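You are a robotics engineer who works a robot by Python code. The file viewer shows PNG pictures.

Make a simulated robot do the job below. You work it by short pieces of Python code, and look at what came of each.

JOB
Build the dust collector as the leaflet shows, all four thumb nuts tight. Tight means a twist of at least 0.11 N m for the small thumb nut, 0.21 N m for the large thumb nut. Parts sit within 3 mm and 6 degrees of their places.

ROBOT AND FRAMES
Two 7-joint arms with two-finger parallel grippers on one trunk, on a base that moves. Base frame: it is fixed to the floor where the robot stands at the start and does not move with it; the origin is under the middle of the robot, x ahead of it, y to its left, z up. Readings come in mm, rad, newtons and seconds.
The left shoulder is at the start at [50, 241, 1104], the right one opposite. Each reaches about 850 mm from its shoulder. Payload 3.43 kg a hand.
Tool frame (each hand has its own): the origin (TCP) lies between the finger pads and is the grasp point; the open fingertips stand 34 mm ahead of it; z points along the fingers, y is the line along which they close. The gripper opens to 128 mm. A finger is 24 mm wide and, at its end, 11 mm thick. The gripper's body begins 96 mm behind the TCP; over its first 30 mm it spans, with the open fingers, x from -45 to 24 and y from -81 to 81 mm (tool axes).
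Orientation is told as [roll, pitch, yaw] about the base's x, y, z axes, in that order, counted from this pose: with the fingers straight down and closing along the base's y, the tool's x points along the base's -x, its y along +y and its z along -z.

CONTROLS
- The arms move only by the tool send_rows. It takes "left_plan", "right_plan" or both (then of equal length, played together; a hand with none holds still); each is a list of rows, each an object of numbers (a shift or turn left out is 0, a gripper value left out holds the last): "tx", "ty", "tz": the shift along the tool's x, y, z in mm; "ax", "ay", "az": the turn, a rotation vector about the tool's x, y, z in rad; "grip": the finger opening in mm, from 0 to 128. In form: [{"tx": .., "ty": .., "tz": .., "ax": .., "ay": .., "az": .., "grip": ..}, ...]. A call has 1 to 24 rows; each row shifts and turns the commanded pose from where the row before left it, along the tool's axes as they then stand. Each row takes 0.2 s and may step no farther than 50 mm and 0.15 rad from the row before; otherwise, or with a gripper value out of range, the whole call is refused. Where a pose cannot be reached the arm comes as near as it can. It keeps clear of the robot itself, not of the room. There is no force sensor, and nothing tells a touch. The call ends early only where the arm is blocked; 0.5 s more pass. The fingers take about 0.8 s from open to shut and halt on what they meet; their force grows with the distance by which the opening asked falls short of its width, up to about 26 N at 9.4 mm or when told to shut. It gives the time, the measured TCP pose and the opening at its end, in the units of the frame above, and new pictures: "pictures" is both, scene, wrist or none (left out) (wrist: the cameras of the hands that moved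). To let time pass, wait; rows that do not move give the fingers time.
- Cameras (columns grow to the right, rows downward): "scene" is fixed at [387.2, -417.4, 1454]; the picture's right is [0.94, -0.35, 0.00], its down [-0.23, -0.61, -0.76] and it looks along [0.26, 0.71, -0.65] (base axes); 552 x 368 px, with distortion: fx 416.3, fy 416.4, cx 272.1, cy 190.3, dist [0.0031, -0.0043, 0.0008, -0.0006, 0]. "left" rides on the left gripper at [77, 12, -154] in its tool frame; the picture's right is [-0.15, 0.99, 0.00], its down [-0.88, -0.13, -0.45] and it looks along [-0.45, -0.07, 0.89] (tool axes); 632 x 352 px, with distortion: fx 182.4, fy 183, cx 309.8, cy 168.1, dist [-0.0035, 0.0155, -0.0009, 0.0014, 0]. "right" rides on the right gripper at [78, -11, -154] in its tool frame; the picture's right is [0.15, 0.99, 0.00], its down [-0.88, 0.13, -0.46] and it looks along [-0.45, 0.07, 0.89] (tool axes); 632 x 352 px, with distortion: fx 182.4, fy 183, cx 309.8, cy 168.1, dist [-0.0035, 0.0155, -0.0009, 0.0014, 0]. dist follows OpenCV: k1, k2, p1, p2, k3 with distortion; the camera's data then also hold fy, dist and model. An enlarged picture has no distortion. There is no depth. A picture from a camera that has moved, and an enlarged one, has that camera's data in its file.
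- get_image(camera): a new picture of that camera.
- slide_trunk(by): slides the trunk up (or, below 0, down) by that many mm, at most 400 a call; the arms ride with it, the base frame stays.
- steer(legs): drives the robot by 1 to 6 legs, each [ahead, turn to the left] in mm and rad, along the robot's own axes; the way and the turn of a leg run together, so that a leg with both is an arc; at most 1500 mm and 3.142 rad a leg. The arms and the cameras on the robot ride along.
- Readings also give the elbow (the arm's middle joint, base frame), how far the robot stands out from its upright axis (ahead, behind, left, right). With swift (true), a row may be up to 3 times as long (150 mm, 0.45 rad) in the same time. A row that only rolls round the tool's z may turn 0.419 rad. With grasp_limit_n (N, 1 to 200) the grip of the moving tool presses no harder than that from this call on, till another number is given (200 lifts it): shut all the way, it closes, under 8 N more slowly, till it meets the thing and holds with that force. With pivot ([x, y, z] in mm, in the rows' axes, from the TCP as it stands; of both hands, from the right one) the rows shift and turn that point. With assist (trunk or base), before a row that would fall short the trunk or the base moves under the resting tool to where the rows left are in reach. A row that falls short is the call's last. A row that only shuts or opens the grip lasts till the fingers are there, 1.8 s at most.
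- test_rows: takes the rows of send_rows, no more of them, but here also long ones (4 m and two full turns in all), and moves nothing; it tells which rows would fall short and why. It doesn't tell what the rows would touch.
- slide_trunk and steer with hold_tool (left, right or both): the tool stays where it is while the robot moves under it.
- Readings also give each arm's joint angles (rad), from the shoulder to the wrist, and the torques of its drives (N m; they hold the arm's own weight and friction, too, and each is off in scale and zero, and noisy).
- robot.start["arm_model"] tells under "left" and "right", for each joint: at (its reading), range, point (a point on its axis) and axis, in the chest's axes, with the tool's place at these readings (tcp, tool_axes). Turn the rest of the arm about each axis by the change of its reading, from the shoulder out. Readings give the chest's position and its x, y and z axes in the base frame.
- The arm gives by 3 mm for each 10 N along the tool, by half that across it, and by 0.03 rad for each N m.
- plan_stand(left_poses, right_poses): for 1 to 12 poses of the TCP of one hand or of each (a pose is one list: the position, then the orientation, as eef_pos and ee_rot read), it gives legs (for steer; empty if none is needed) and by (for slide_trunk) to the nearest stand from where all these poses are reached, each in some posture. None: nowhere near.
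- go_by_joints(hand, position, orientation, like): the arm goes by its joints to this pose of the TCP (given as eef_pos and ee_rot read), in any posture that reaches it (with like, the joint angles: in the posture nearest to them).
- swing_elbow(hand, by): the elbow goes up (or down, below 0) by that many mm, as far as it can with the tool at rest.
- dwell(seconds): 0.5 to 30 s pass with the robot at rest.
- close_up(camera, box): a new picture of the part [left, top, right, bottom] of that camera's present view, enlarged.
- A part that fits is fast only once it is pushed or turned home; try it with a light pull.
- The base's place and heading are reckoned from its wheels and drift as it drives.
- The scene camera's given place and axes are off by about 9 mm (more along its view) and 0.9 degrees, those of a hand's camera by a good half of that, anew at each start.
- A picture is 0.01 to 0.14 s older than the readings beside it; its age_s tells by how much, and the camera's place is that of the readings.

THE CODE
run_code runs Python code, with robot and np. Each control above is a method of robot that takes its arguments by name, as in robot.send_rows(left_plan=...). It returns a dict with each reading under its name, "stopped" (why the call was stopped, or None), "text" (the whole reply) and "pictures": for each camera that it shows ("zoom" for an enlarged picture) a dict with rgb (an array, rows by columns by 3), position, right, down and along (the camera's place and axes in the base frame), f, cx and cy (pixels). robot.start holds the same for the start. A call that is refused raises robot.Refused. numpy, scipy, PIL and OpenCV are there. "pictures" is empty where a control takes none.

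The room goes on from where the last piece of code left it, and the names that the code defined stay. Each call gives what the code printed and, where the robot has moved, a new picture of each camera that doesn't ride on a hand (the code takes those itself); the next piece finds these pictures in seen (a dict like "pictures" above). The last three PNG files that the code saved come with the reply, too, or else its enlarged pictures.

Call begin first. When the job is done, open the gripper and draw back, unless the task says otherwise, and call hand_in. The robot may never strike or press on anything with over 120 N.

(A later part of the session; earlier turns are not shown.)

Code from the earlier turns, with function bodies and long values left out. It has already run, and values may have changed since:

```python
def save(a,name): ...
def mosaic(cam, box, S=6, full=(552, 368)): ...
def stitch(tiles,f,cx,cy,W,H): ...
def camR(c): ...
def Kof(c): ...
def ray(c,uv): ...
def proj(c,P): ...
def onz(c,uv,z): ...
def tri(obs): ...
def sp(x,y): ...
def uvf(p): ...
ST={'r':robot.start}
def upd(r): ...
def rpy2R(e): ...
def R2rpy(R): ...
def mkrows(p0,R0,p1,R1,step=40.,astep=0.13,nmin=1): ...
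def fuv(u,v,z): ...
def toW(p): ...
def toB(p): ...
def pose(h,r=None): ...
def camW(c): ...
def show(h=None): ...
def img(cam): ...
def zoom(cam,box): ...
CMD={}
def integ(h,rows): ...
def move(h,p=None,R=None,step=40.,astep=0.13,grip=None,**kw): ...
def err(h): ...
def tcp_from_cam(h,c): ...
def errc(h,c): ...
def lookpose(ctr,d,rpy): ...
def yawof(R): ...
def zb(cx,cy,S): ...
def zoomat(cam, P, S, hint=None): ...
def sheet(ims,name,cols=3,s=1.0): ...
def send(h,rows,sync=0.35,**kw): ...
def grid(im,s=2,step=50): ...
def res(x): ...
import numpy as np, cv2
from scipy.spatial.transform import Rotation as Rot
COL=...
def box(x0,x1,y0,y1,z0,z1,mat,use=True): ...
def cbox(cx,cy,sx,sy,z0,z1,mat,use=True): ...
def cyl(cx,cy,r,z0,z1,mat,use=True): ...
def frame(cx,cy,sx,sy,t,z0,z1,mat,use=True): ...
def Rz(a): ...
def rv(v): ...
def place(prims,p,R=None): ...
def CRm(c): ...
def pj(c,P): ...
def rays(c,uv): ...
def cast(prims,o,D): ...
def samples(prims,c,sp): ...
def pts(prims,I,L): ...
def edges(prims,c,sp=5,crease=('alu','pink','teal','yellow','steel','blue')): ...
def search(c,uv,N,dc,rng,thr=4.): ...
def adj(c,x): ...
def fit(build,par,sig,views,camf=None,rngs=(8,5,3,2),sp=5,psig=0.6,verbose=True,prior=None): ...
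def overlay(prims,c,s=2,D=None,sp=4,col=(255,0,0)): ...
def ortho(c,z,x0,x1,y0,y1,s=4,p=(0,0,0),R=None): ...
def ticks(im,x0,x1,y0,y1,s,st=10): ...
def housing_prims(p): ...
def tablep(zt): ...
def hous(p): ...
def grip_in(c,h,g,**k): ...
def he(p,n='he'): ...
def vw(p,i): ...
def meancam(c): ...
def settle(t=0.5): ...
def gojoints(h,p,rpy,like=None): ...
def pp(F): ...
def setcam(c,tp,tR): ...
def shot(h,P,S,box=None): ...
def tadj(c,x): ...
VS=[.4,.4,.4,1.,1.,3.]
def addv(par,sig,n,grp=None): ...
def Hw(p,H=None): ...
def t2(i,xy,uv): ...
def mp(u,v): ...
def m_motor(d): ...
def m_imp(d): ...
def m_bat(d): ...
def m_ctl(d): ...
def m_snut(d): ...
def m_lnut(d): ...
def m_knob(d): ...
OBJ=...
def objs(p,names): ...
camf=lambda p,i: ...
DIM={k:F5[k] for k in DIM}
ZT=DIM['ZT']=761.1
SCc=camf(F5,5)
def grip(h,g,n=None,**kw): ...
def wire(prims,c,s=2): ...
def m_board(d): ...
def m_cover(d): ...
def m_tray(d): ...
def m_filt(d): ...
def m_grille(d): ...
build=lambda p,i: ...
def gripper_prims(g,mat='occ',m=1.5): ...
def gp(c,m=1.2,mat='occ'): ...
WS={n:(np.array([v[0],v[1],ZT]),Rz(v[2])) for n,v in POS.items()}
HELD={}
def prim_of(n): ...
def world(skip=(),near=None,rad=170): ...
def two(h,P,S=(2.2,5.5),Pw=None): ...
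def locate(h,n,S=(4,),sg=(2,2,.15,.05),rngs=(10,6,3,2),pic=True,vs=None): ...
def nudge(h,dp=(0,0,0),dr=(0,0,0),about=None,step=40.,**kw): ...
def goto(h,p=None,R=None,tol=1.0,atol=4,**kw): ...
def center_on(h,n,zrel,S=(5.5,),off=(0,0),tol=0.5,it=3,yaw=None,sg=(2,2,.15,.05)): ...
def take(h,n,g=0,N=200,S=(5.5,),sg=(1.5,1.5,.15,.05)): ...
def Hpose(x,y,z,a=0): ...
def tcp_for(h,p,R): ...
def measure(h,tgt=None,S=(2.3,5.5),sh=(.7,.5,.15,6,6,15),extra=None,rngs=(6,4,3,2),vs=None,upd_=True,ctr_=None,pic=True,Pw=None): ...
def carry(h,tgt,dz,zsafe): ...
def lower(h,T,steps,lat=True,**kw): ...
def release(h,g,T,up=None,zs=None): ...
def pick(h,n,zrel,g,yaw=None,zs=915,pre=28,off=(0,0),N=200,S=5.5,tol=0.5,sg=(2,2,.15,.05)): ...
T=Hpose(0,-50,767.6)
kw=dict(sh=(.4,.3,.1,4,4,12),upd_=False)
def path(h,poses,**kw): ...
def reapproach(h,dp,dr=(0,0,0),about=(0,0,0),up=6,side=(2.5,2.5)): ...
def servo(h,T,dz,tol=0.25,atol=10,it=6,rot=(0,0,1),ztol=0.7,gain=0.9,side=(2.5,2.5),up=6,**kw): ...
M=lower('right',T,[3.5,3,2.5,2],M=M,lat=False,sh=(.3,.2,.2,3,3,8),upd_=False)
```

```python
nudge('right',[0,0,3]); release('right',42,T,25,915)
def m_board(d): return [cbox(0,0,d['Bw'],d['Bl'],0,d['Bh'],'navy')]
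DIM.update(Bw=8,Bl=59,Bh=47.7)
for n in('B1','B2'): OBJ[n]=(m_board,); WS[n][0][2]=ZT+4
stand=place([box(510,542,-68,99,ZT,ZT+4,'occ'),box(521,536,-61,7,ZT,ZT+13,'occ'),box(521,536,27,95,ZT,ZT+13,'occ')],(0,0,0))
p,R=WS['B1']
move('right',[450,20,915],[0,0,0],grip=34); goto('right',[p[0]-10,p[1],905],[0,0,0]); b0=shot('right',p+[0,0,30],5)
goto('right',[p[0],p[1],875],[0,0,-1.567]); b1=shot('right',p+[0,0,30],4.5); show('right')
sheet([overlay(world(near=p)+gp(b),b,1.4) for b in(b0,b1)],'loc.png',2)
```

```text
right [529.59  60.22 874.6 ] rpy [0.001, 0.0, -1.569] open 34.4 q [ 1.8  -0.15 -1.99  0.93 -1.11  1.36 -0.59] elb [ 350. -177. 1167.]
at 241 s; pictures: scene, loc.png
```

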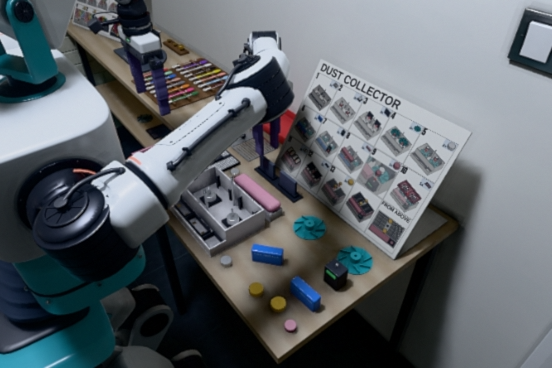

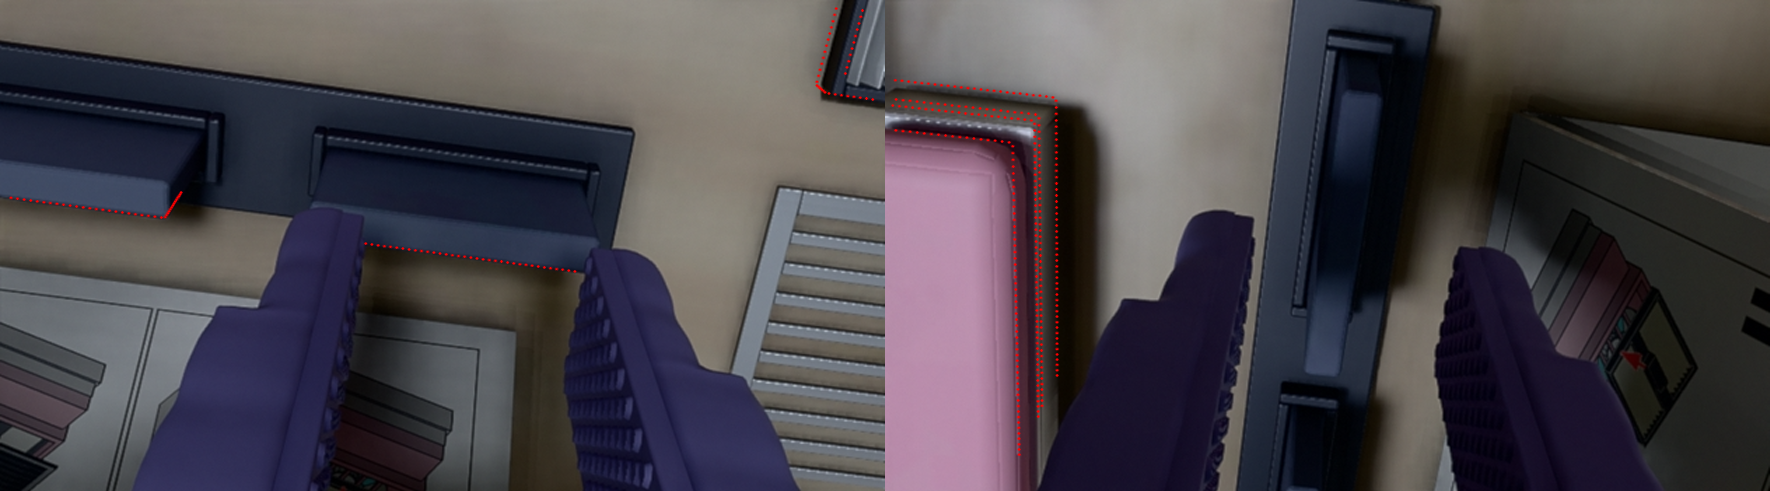

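```python
COL['navy']=(62,72,105); edges.__defaults__=(5,('alu','pink','teal','yellow','steel','blue','navy'))
stand=place([box(510,542,-68,99,ZT,ZT+4,'dark',False)]+frame(528.3,61,15,66,2.5,ZT,ZT+12,'dark',False)+frame(528.8,-27,15,66,2.5,ZT,ZT+12,'dark',False),(0,0,0))
V=[b0,b1,SCc]; par=dict(DIM); par.update(x=p[0],y=p[1],a=0.004); sig=dict(x=1,y=1,a=.02,Bw=1,Bl=1,Bh=1); addv(par,sig,2)
build=lambda q,i: place(m_board(q),(q['x'],q['y'],ZT+4),Rz(q['a']))+stand+tablep(ZT)+(gp(V[i]) if i<2 else [])
Fq=fit(build,par,sig,V,lambda q,i:tadj(V[i],vw(q,i)) if i<2 else V[i],rngs=(6,4,3,2),sp=4); pp(Fq)
DIM.update({k:Fq[k] for k in('Bw','Bl','Bh')}); WS['B1']=(np.array([Fq['x'],Fq['y'],ZT+4]),Rz(Fq['a']))
zr=DIM['Bh']-9+34
nudge('right',WS['B1'][0]+[0,0,zr]-b1['tp'],step=10); settle()
center_on('right','B1',zr,S=(4.5,),tol=0.6)
take('right','B1',S=(4.5,))
```

```text
fit n 399 med 0.31 in 0.8
x 528.26(0.17), y 61.00(0.23), a 0.006(0.00), Bw 7.82(0.07), Bl 58.24(0.19), Bh 47.26(0.24)
B1 at [528.23  60.04 765.12] yaw 0.006 rel [ -0.34  -1.6  -71.48] med 0.30 n 145
B1 at [527.84  60.52 765.12] yaw 0.008 rel [ -0.64  -0.12 -72.56] med 0.39 n 141
B1 at [528.58  59.25 765.12] yaw 0.008 rel [  0.3   -0.91 -72.65] med 0.38 n 124
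B1 at [528.04  59.51 765.11] yaw 0.008 rel [  0.45   1.38 -71.82] med 0.27 n 122
opening 7.0
B1 at [527.77  61.01 765.1 ] yaw 0.017 rel [  0.23   2.74 -71.87] med 0.27 n 60
in hand [ 2.7   0.12 71.88]
at 247 s; pictures: scene, loc.png
```

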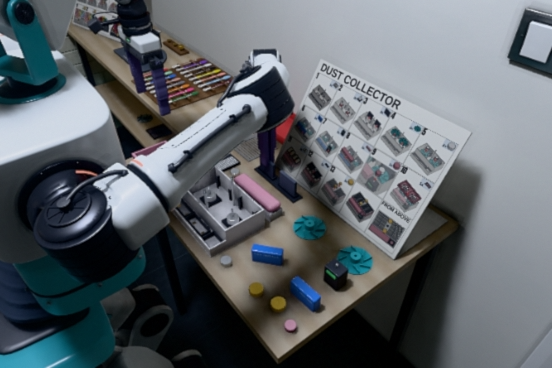

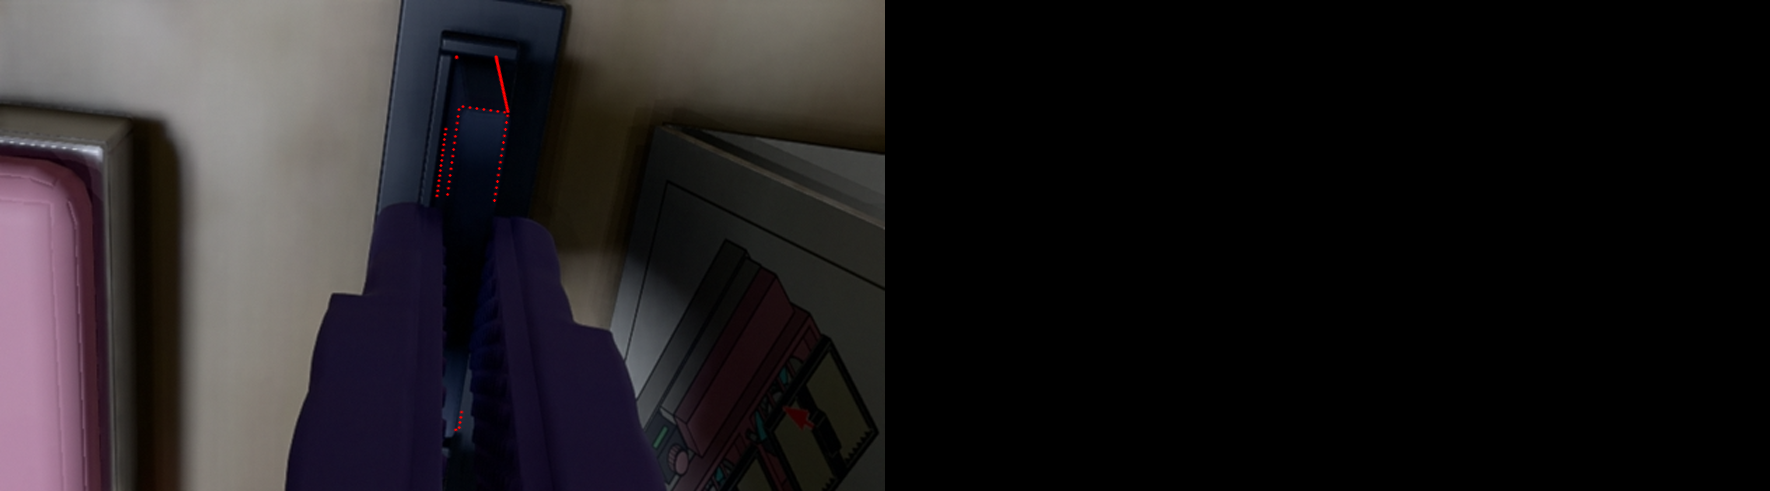

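```python
def sshot(P,S=6):
    u,v=pj(dict(SCc,f=416.3,cx=272.1,cy=190.3),P)[0]; w,h=552/S,368/S
    u=np.clip(u,w/2,552-w/2); v=np.clip(v,h/2,368-h/2)
    c=zoom('scene',[u-w/2,v-h/2,u+w/2,v+h/2])
    for k in('position','right','down','along'): c[k]=SCc[k]
    return c
def measure(h,tgt=None,S=(2.3,5.5),sh=(.7,.5,.15,6,6,15),extra=None,rngs=(6,4,3,2),vs=None,upd_=False,ctr_=None,pic=True,Pw=None,scene=False,obs=None,quiet=False):
    held=HELD.get(h); tp,tR=pose(h); oh='left' if h=='right' else 'right'
    P=ctr_ if ctr_ is not None else tp+tR@held[1]
    if vs is None:
        vs=two(h,P,S,Pw=Pw if Pw is not None else (P+Hw([-15,0,790]))/2)
        if obs: vs+=two(oh,P,obs,Pw=Pw if Pw is not None else (P+Hw([-15,0,790]))/2)
        if scene: vs+=[sshot(P)]
    Wd=world(near=vs[0]['tp'],rad=150)+(extra or [])
    par={'d%d'%j:0 for j in range(6)}; sig={'d%d'%j:VS[j]*1.5 for j in range(6)}
    cams={v['cam'] for v in vs}
    if oh in cams: par.update({'o%d'%j:0 for j in range(6)}); sig.update({'o%d'%j:VS[j]*1.5 for j in range(6)})
    if 'scene' in cams: par.update({'s%d'%j:0 for j in range(6)}); sig.update({'s%d'%j:0.25 for j in range(6)})
    if held:
        par.update({'h%d'%j:0 for j in range(6)}); sig.update({'h%d'%j:sh[j] for j in range(6)}); pr=prim_of(held[0])
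    def cf(p,i):
        v=vs[i]; return adj(v,he(p,'s')) if v['cam']=='scene' else tadj(v,he(p,'d' if v['cam']==h else 'o'))
    def inh(p): x=np.array(he(p,'h')); return held[1]+x[:3],rv(x[3:]/1000)@held[2]
    og=[gp(v) for v in vs if v['cam']==oh][:1]
    def b(p,i):
        c=cf(p,0); P=Wd+gp(c)+(og[0] if og else [])
        if held: q,R=inh(p); P=P+place(pr,c['tp']+c['tR']@q,c['tR']@R)
        return P
    Fq=fit(b,par,sig,vs,cf,rngs=rngs,sp=4,verbose=False); c=cf(Fq,0)
    out=dict(tp=c['tp'],tR=c['tR'],vs=[cf(Fq,i) for i in range(len(vs))],F=Fq,raw=vs)
    s='med %.2f d %s'%(Fq['_med'],np.round(he(Fq,'d'),1).tolist())
    if held:
        q,R=inh(Fq); out['p']=c['tp']+c['tR']@q; out['R']=c['tR']@R; s+=' inhand %s dh %s'%(q,np.round(he(Fq,'h'),0).tolist()[3:])
        if upd_: HELD[h]=[held[0],q,R]
        if tgt is not None:
            out['e']=out['p']-tgt[0]; out['er']=Rot.from_matrix(out['R']@tgt[1].T).as_rotvec(); s+=' OFF %s mm %s mrad'%(out['e'],np.round(out['er']*1000,0))
    if not quiet: print(s)
    if pic: sheet([overlay(b(Fq,i),cf(Fq,i),1.3) for i in range(len(vs))],'loc.png',2)
    return out
n,q,R=HELD['right']; HELD['right']=[n,np.array([1.8,0,71.9]),rpy2R([0,0,-np.pi/2]).T]
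T=Hpose(44.1,50,767.6)
nudge('right',[0,0,14],step=4)
carry('right',T,56,945)
M=measure('right',T,S=(2.3,4.5),sh=(1.5,.5,.3,10,15,8),scene=True,rngs=(8,5,3,2))
```

```text
med 0.35 d [1.0, -1.2, -0.1, -0.7, -0.8, 0.9] inhand [ 1.76  0.09 71.41] dh [-1.0, -7.0, -0.0] OFF [ 0.18 -0.11 55.73] mm [-9. -3.  2.] mrad
at 252 s; pictures: scene, loc.png
```

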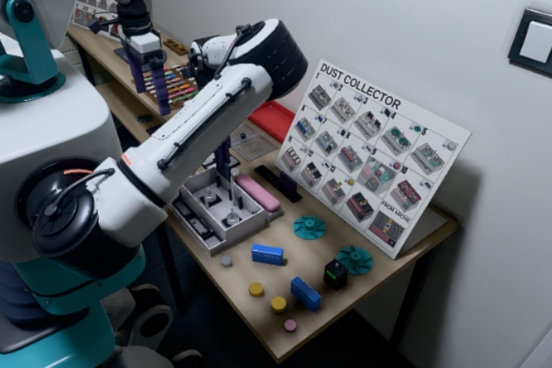

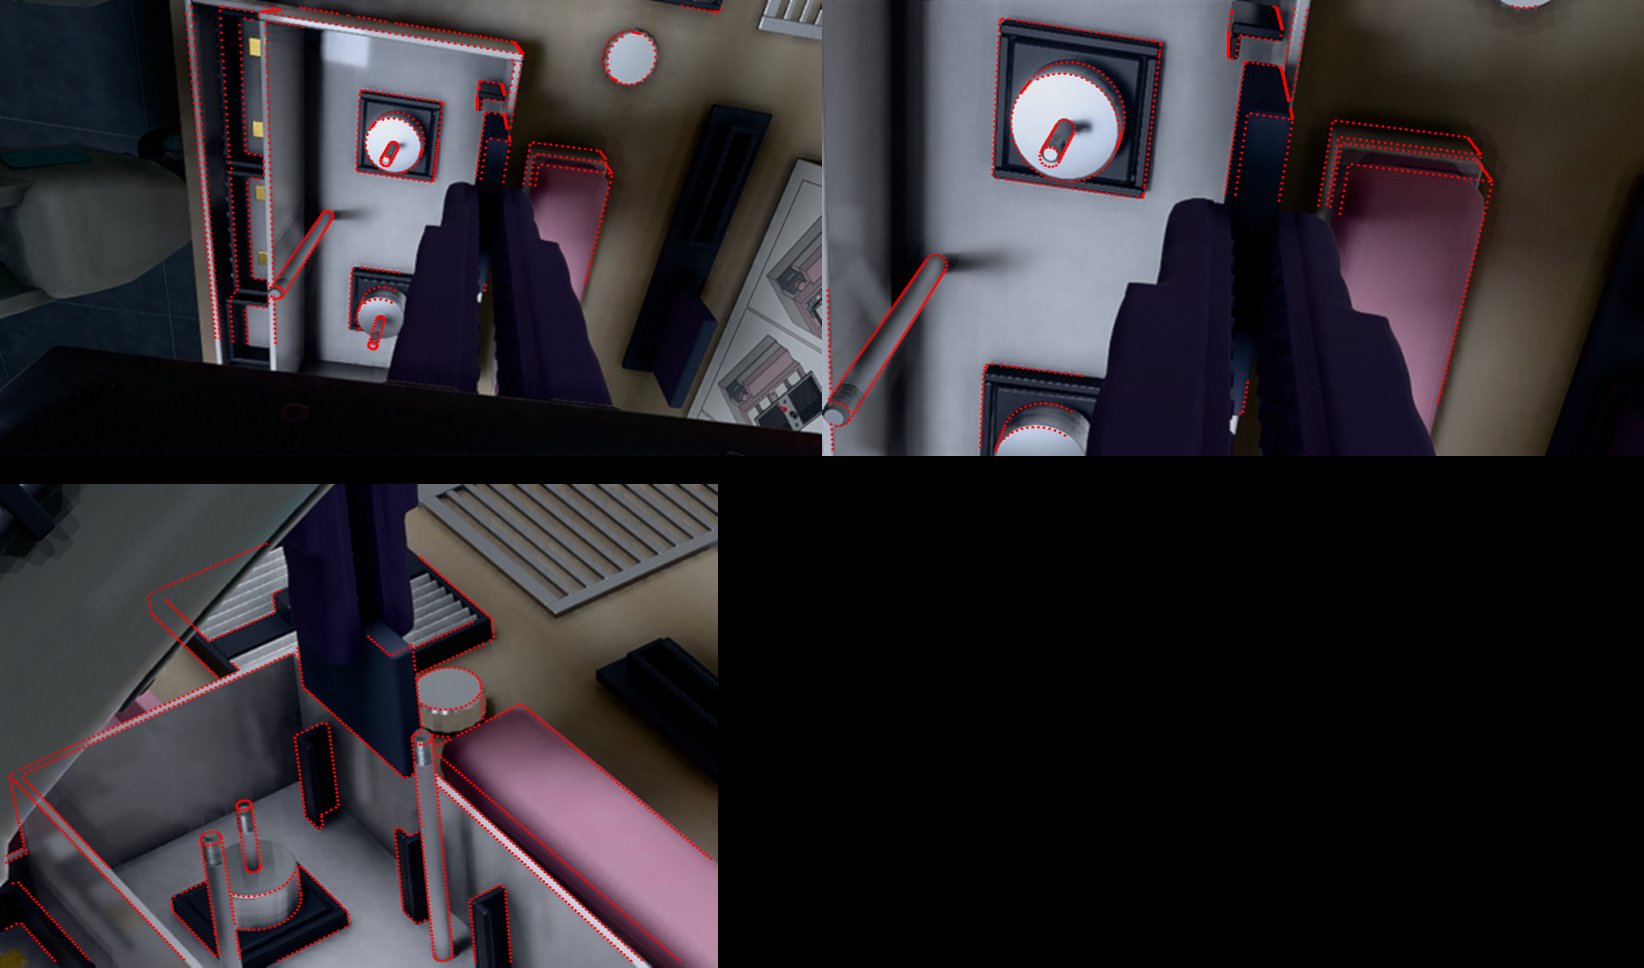

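```python
M=measure('right',T,vs=M['raw'],sh=(1.5,.5,.3,10,15,8),upd_=True,pic=False)
nudge('right',[-1.2,0,0]); nudge('right',[0,0,-10],step=4); settle()
T=Hpose(44.4,50,767.6)
kw=dict(S=(2.3,4.5),sh=(.4,.3,.2,5,6,4),scene=True)
M=servo('right',T,36.5,tol=0.35,gain=0.7,rot=(1,0,1),side=(-1.5,1.5),up=4,**kw)
```

```text
med 0.35 d [1.0, -1.2, -0.1, -0.7, -0.8, 0.9] inhand [ 1.74  0.08 71.39] dh [-0.0, -8.0, -0.0] OFF [ 0.18 -0.12 55.75] mm [-10.  -2.   2.] mrad
med 0.35 d [-0.3, -0.1, 0.0, -1.0, -0.6, 0.7] inhand [ 1.2   0.09 71.18] dh [1.0, -1.0, -1.0] OFF [-1.69 -0.53 46.25] mm [-12.  -2.   3.] mrad
med 0.36 d [1.3, -0.0, -0.2, -1.0, -0.9, 0.5] inhand [ 1.38  0.12 71.24] dh [-2.0, -2.0, -3.0] OFF [-1.04 -0.47 36.77] mm [ 0. -2.  5.] mrad
med 0.34 d [-0.1, 0.1, -0.2, -0.3, -0.3, 0.7] inhand [ 1.34  0.14 71.24] dh [-2.0, -3.0, -2.0] OFF [-0.45  0.97 37.25] mm [-1. -2.  4.] mrad
med 0.36 d [-0.3, 0.2, -0.2, 0.2, -0.8, 0.6] inhand [ 1.58  0.18 71.24] dh [-0.0, -3.0, -2.0] OFF [ 0.01 -0.32 36.92] mm [-0. -0.  4.] mrad
at 261 s; pictures: scene, loc.png
```

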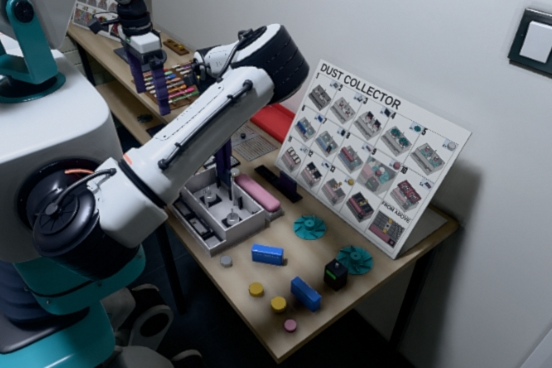

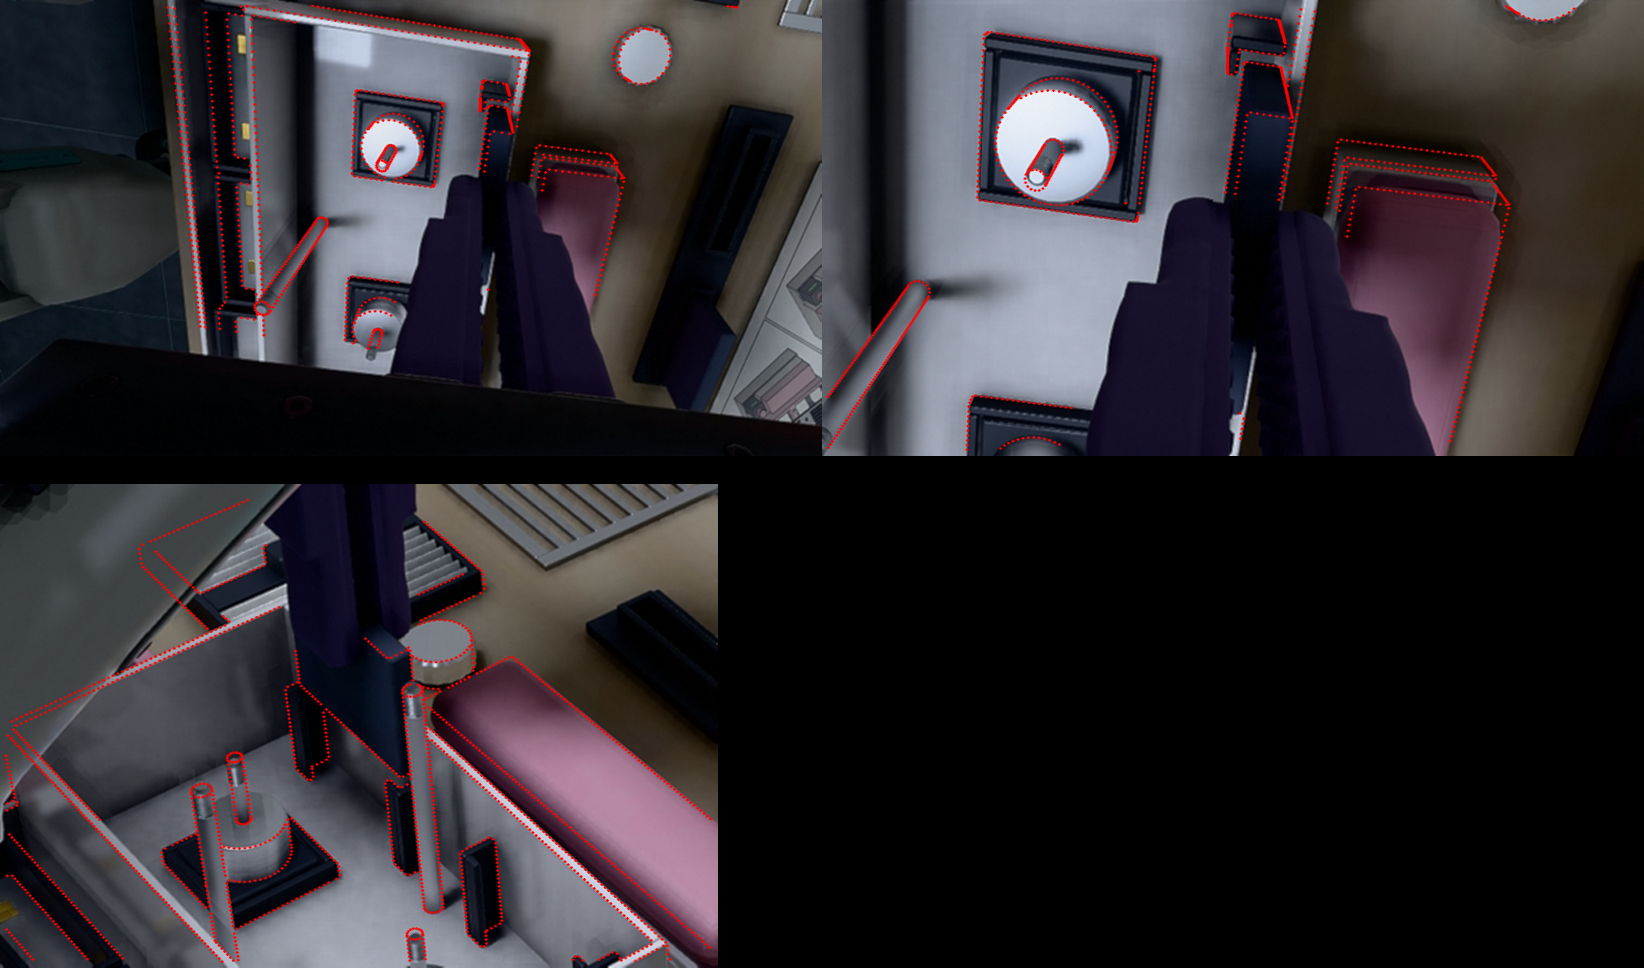

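```python
M=lower('right',T,[4,3],M=M,lat=False,**kw)
if M['e'][2]<31.8: M=lower('right',T,[7,M['e'][2]-7-16],M=M,lat=False,**kw)
```

```text
med 0.35 d [-0.1, -0.3, -0.8, -0.4, -0.6, 1.4] inhand [ 1.54  0.17 71.27] dh [-2.0, -1.0, -2.0] OFF [-0.01 -0.4  32.19] mm [ 2. -2.  4.] mrad
   commanded height 32.92, lag -0.73 tq [11.87, 3.68, 4.37, -2.56, 0.05, -0.04, 0.0]
med 0.34 d [0.6, 0.2, 0.3, 0.5, -0.4, -0.0] inhand [ 1.57  0.18 71.28] dh [-1.0, -1.0, -2.0] OFF [ 0.07 -0.37 29.74] mm [ 1. -2.  4.] mrad
   commanded height 29.92, lag -0.18 tq [12.02, 3.27, 4.12, -2.62, 0.07, -0.05, 0.02]
med 0.37 d [-0.1, -0.3, -1.0, -0.1, -0.4, 0.9] inhand [ 2.07  0.16 71.35] dh [0.0, -5.0, 1.0] OFF [ 0.39  1.   21.78] mm [-2.  1.  1.] mrad
   commanded height 22.74, lag -0.96 tq [12.09, 3.55, 4.3, -2.64, 0.03, -0.02, -0.04]
med 0.35 d [0.5, -0.3, -0.1, 0.8, -0.7, 0.5] inhand [ 1.41  0.14 71.54] dh [-0.0, 3.0, 1.0] OFF [ 0.5   0.13 15.18] mm [6. 0. 1.] mrad
   commanded height 16.00, lag -0.82 tq [11.87, 3.43, 4.22, -2.48, 0.06, -0.07, -0.03]
at 266 s; pictures: scene, loc.png
```

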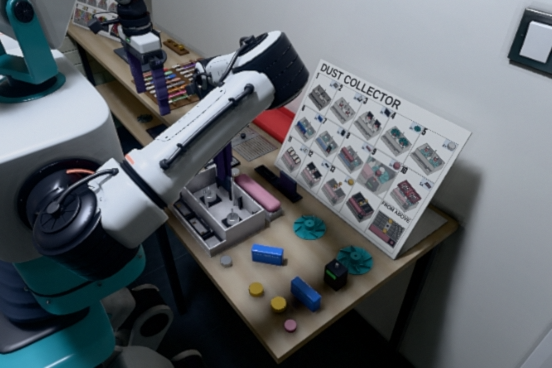

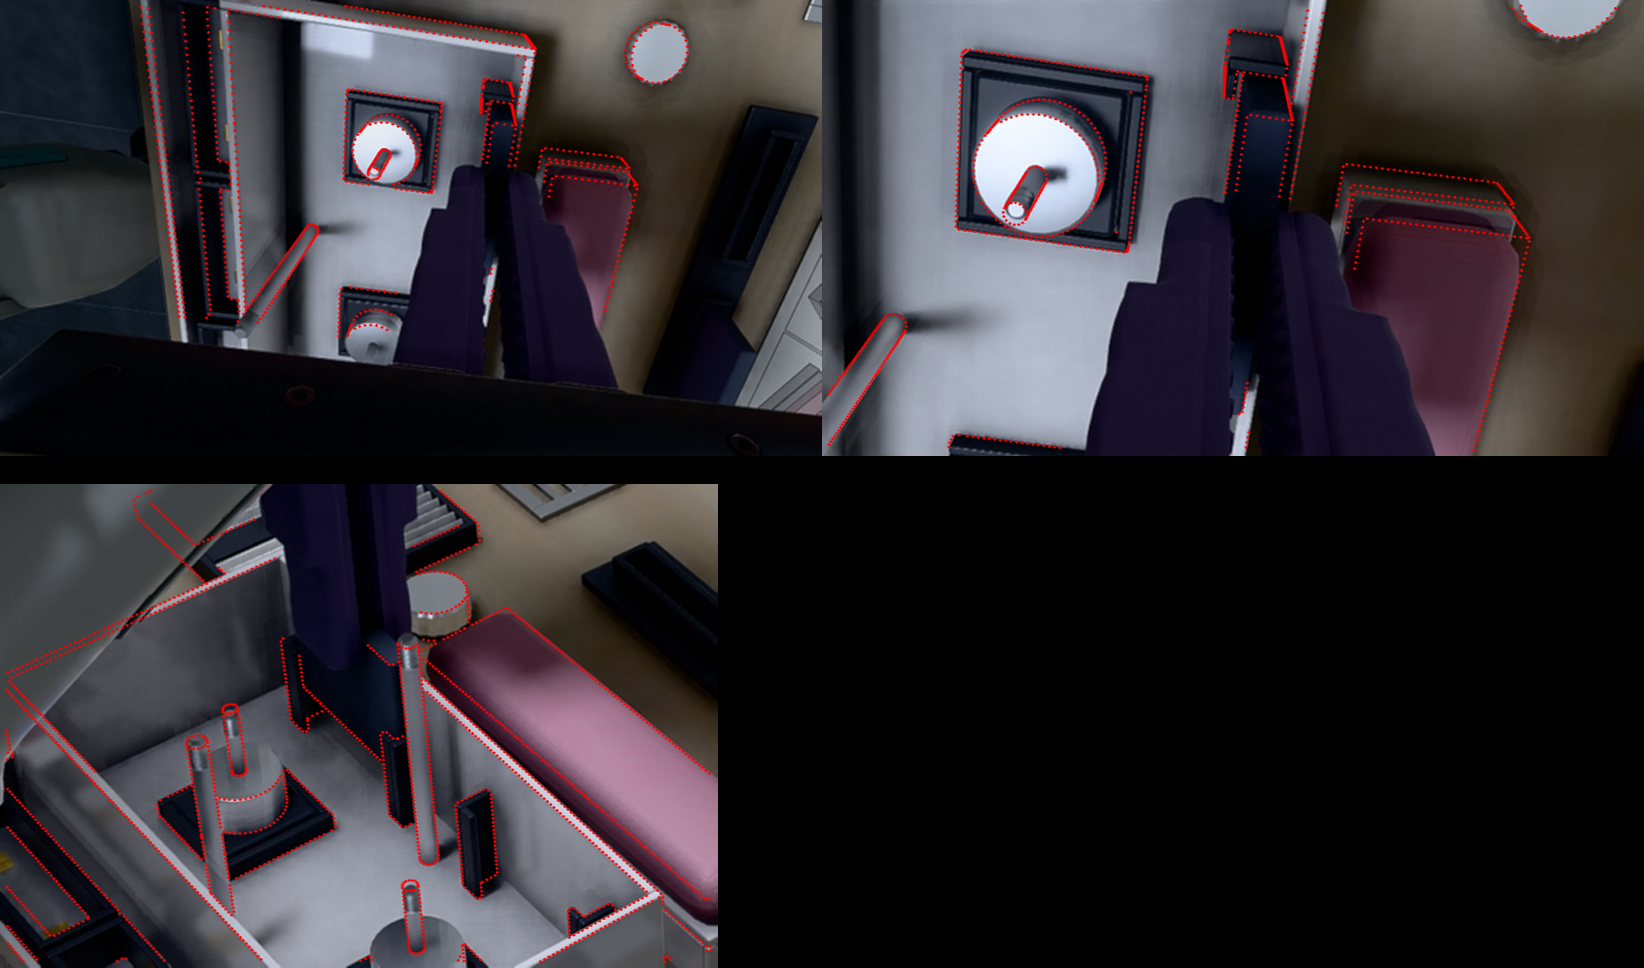

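```python
def check(h,n,S=(2.5,4.5),sg=(1,1,2,15,15,20),scene=True,rngs=(8,5,3,2),dz=15,vs=None,store=False,pic=True):
    """pose of a part that lies in the housing, against where WS has it"""
    p0,R0=WS[n]; P=p0+[0,0,dz]
    if vs is None: vs=two(h,P,S,Pw=(P+Hw([-15,0,790]))/2)+([sshot(P)] if scene else [])
    Wd=world(skip=(n,),near=p0,rad=150); pr=prim_of(n)
    par={'d%d'%j:0 for j in range(6)}; sig={'d%d'%j:VS[j]*1.5 for j in range(6)}
    par.update({'s%d'%j:0 for j in range(6)}); sig.update({'s%d'%j:0.25 for j in range(6)})
    par.update({'h%d'%j:0 for j in range(6)}); sig.update({'h%d'%j:sg[j] for j in range(6)})
    cf=lambda p,i: adj(vs[i],he(p,'s')) if vs[i]['cam']=='scene' else tadj(vs[i],he(p,'d'))
    def ps(p): x=np.array(he(p,'h')); return p0+x[:3],rv(x[3:]/1000)@R0
    b=lambda p,i: Wd+gp(cf(p,0))+place(pr,*ps(p))
    Fq=fit(b,par,sig,vs,cf,rngs=rngs,sp=4,verbose=False)
    print(n,'off',np.round(he(Fq,'h'),2),'sd',np.round([Fq['_sd']['h%d'%j] for j in range(6)],2),'med %.2f'%Fq['_med'])
    if pic: sheet([overlay(b(Fq,i),cf(Fq,i),1.3) for i in range(len(vs))],'loc.png',2)
    if store: WS[n]=ps(Fq)
    return vs
grip('right',11); settle(); release('right',24,T,22); settle()
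vs=check('right','B1')
```

```text
B1 off [ 0.53 -0.03  0.32 -3.31  0.94  0.89] sd [0.06 0.34 0.22 9.36 2.84 2.57] med 0.34
at 270 s; pictures: scene, loc.png
```

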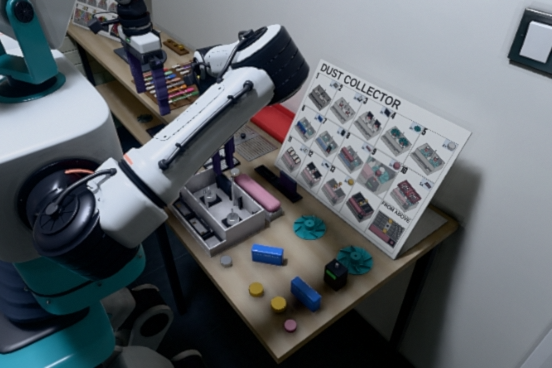

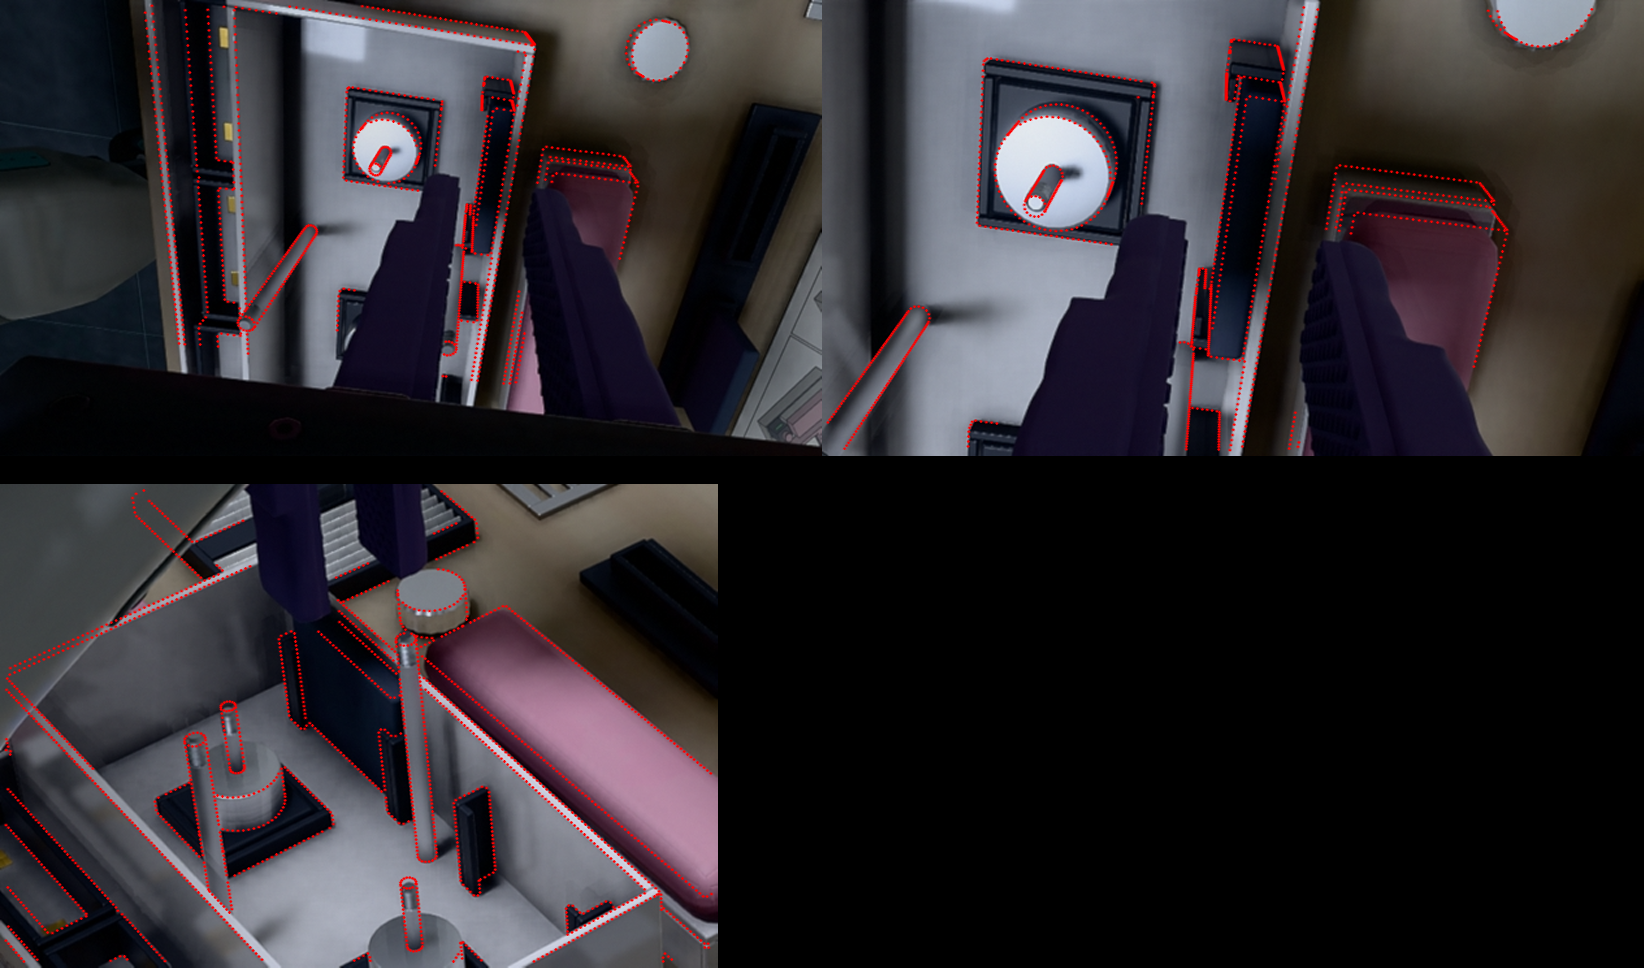

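```python
p,R=CMD['right']; move('right',[p[0],p[1],915])
pick('right','B2',zr,34,yaw=-1.565,S=5,tol=1.0,pre=30)
p,R,c=locate('right','B2',S=(4.5,)); q=c['tR'].T@(p-c['tp'])
grip('right',0); settle(); print(ST['r']['right_opening'])
HELD['right']=['B2',np.array([q[0],0.1,q[2]]),rpy2R([0,0,-np.pi/2]).T]
T=Hpose(44.4,-50,767.6)
nudge('right',[0,0,14],step=4)
carry('right',Hpose(43,-50,767.6),57,945)
M=measure('right',T,S=(2.3,4.5),sh=(1.0,.5,.3,10,15,8),scene=True,rngs=(8,5,3,2),upd_=True)
```

```text
B2 at [528.57 -28.07 765.1 ] yaw 0.006 rel [  -0.55   -0.79 -103.21] med 0.28 n 150
B2 at [527.93 -28.31 765.12] yaw 0.005 rel [  0.13   0.63 -72.33] med 0.27 n 139
B2 at [527.86 -27.75 765.1 ] yaw 0.006 rel [  0.06   1.19 -72.35] med 0.14 n 122
6.8
med 0.36 d [-0.6, -0.3, 0.1, -1.1, -2.0, 0.1] inhand [ 0.96  0.02 71.36] dh [3.0, -12.0, -1.0] OFF [-2.66 -1.86 57.41] mm [-12.   3.  -1.] mrad
at 281 s; pictures: scene, loc.png
```

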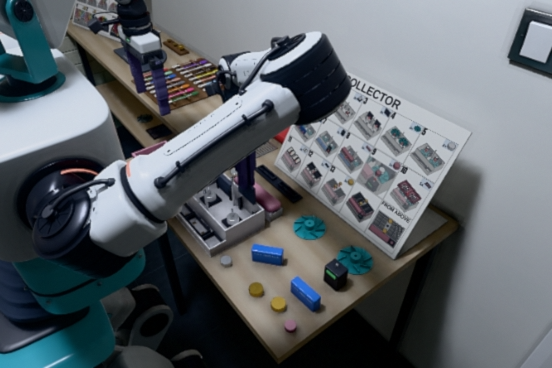

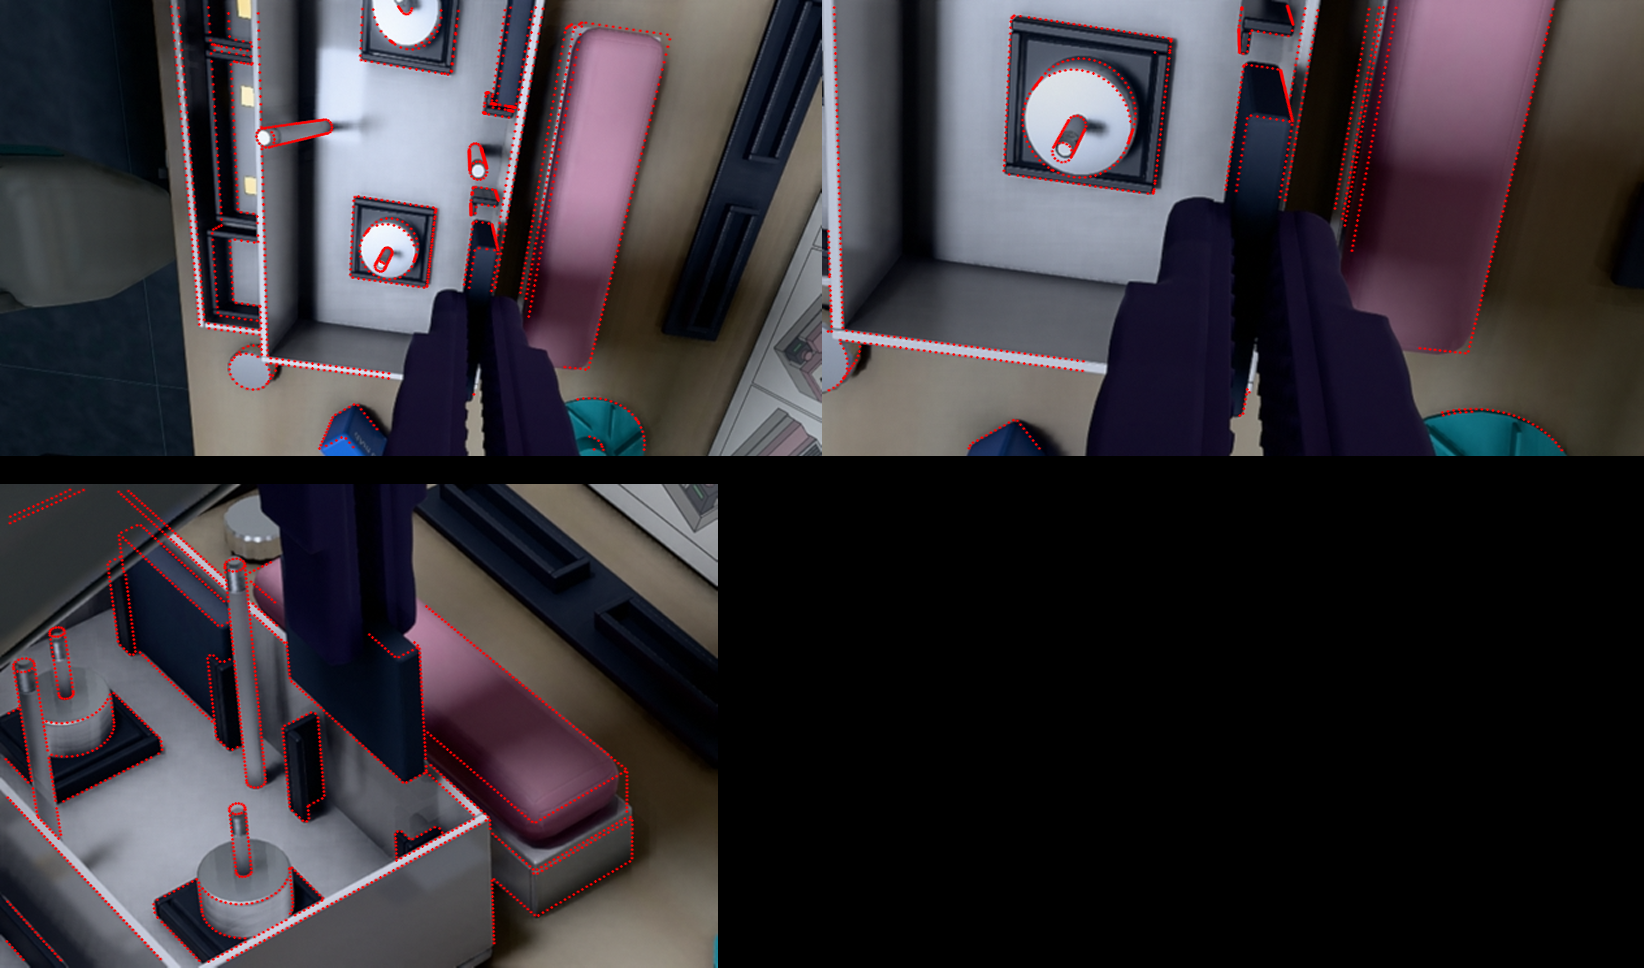

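```python
nudge('right',[1,1.5,-12],step=4); settle()
M=servo('right',T,36.5,tol=0.45,gain=0.7,rot=(1,0,1),atol=14,side=(-1.5,1.5),up=4,**kw)
if M['ok']:
    M=lower('right',T,[4,3],M=M,lat=False,**kw)
    if M['e'][2]<31.5: M=lower('right',T,[7,M['e'][2]-7-16.3],M=M,lat=False,**kw)
```

```text
med 0.35 d [-0.1, 0.0, -0.3, -0.9, -0.8, -0.2] inhand [ 1.28  0.07 71.24] dh [1.0, -2.0, 0.0] OFF [ 0.38  0.75 47.07] mm [-13.   5.  -1.] mrad
med 0.36 d [0.0, 0.1, -0.7, -0.1, -0.6, 0.1] inhand [ 0.91  0.09 71.17] dh [-2.0, -1.0, -1.0] OFF [-1.06 -0.48 36.72] mm [-2. -1.  6.] mrad
med 0.35 d [0.4, -0.8, -0.1, -0.5, -0.2, -0.9] inhand [ 1.44  0.12 71.24] dh [-1.0, -2.0, 1.0] OFF [ 0.51  0.47 36.21] mm [-3.  4.  3.] mrad
med 0.35 d [-0.3, 0.4, -0.2, -0.5, 0.9, -0.1] inhand [ 1.22  0.16 71.28] dh [1.0, -4.0, -1.0] OFF [ 0.12  0.83 36.76] mm [-6.  3.  7.] mrad
med 0.35 d [-0.1, -0.4, -1.1, 0.3, -0.1, -0.0] inhand [ 0.97  0.12 71.38] dh [-3.0, -5.0, 0.0] OFF [-0.13 -0.13 36.94] mm [-7. -1.  5.] mrad
med 0.35 d [0.4, -0.4, -0.5, -0.6, -0.5, -0.1] inhand [ 0.93  0.1  71.38] dh [-4.0, -3.0, 1.0] OFF [-0.06 -0.54 32.52] mm [-2. -1.  4.] mrad
   commanded height 32.94, lag -0.42 tq [11.6, 2.68, 3.86, -2.21, -0.16, 0.37, -0.04]
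med 0.35 d [-0.2, -0.1, -0.0, -0.9, -1.1, -0.3] inhand [ 0.98  0.12 71.38] dh [-3.0, -3.0, 1.0] OFF [ 0.16 -0.46 29.51] mm [-3. -1.  4.] mrad
   commanded height 29.94, lag -0.43 tq [11.83, 1.82, 4.14, -2.13, 0.03, 0.11, -0.03]
med 0.36 d [0.4, 0.7, -0.5, -1.1, -0.3, -0.7] inhand [ 1.72  0.17 71.39] dh [13.0, -6.0, 2.0] OFF [ 0.38  0.97 23.12] mm [-8. 15.  4.] mrad
   commanded height 22.51, lag 0.61 tq [12.02, 2.18, 4.19, -2.14, 0.06, -0.05, 0.0]
med 0.37 d [-0.3, 0.3, -0.5, -0.3, -0.5, -0.2] inhand [ 1.7   0.15 71.4 ] dh [9.0, -6.0, 1.0] OFF [ 0.42  0.3  17.29] mm [-7. 14.  3.] mrad
   commanded height 16.30, lag 0.99 tq [11.99, 2.87, 4.05, -2.72, -0.47, 0.01, -0.07]
at 298 s; pictures: scene, loc.png
```

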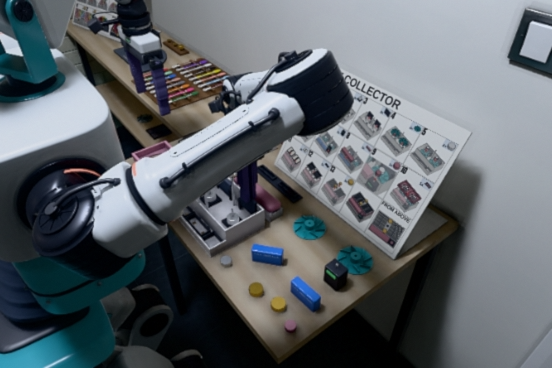

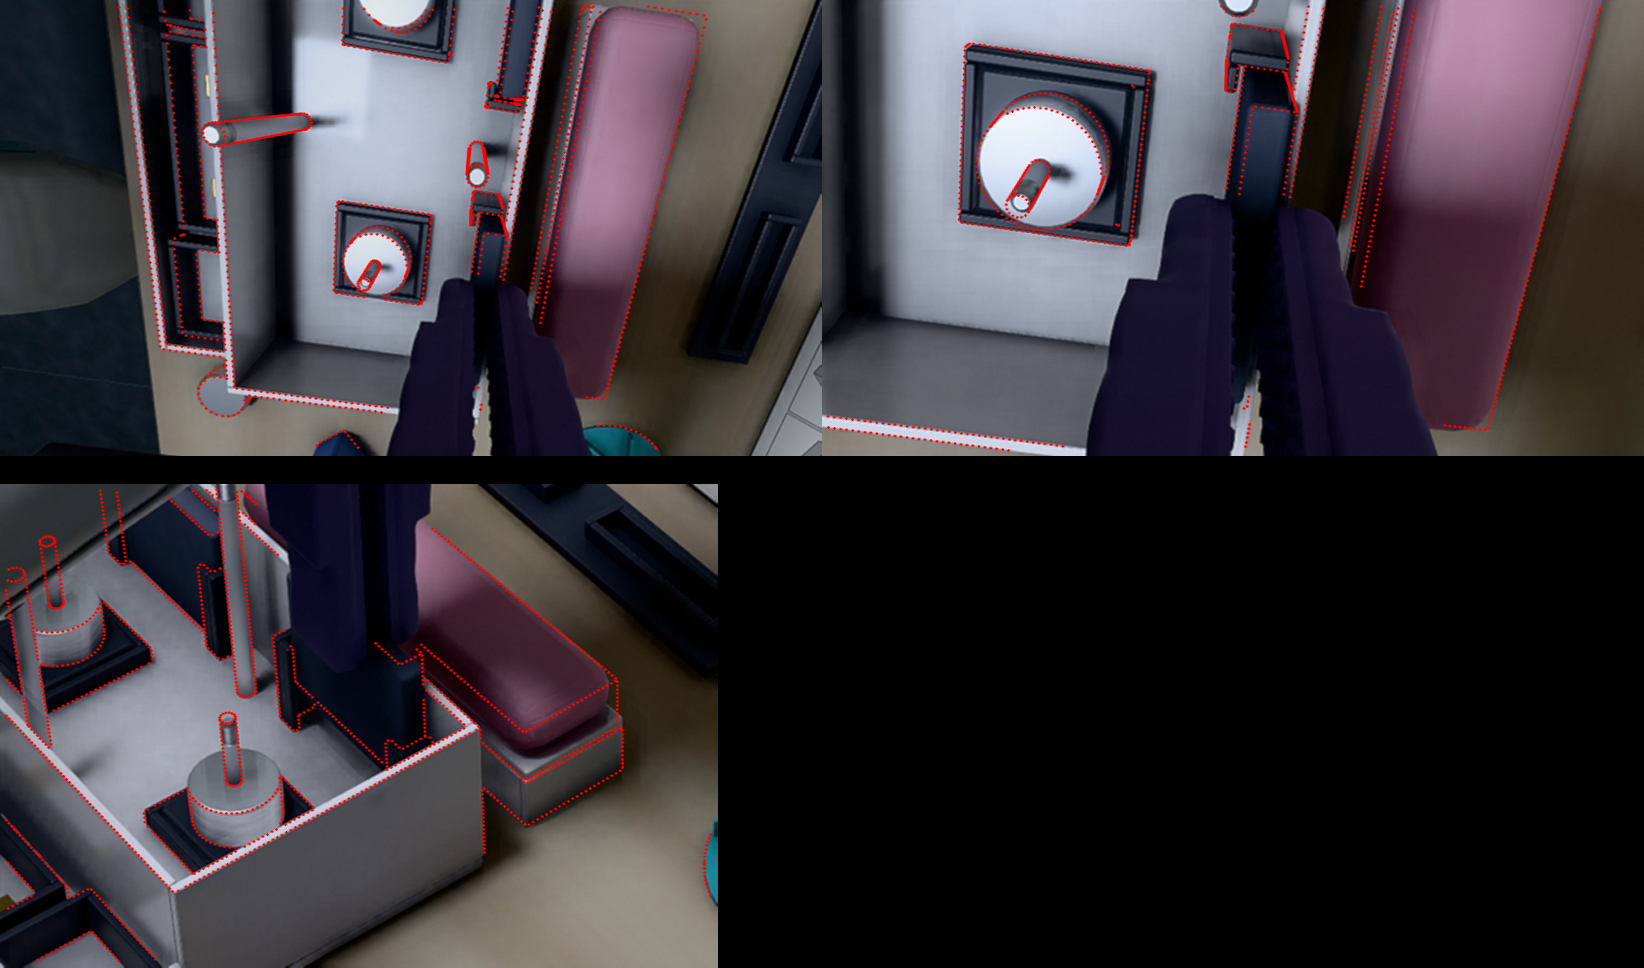

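```python
grip('right',11); settle(); release('right',24,T,22); settle()
vs=check('right','B2',pic=False)
p,R=CMD['right']; move('right',[p[0],p[1],905],grip=60)
MV=[]
for pp_,yw in (([350,10,895],-1.57),([350,10,895],0),([350,-40,895],-3.1),([350,60,895],-3.1)):
    goto('right',pp_,[0,0,yw]); a_=shot('right',Hw([0,0,790]),2.3)
    MV.append([a_]+[setcam(shot('right',Hw([0,y,800]),6),a_['tp'],a_['tR']) for y in(50,-50)])
sheet([v['rgb'] for m in MV for v in m[1:]],'s.png',3)
```

```text
B2 off [-0.09 -0.48  0.4  -6.99 -4.22  2.94] sd [0.06 0.42 0.25 9.59 1.49 2.03] med 0.36
at 316 s; pictures: scene, s.png
```

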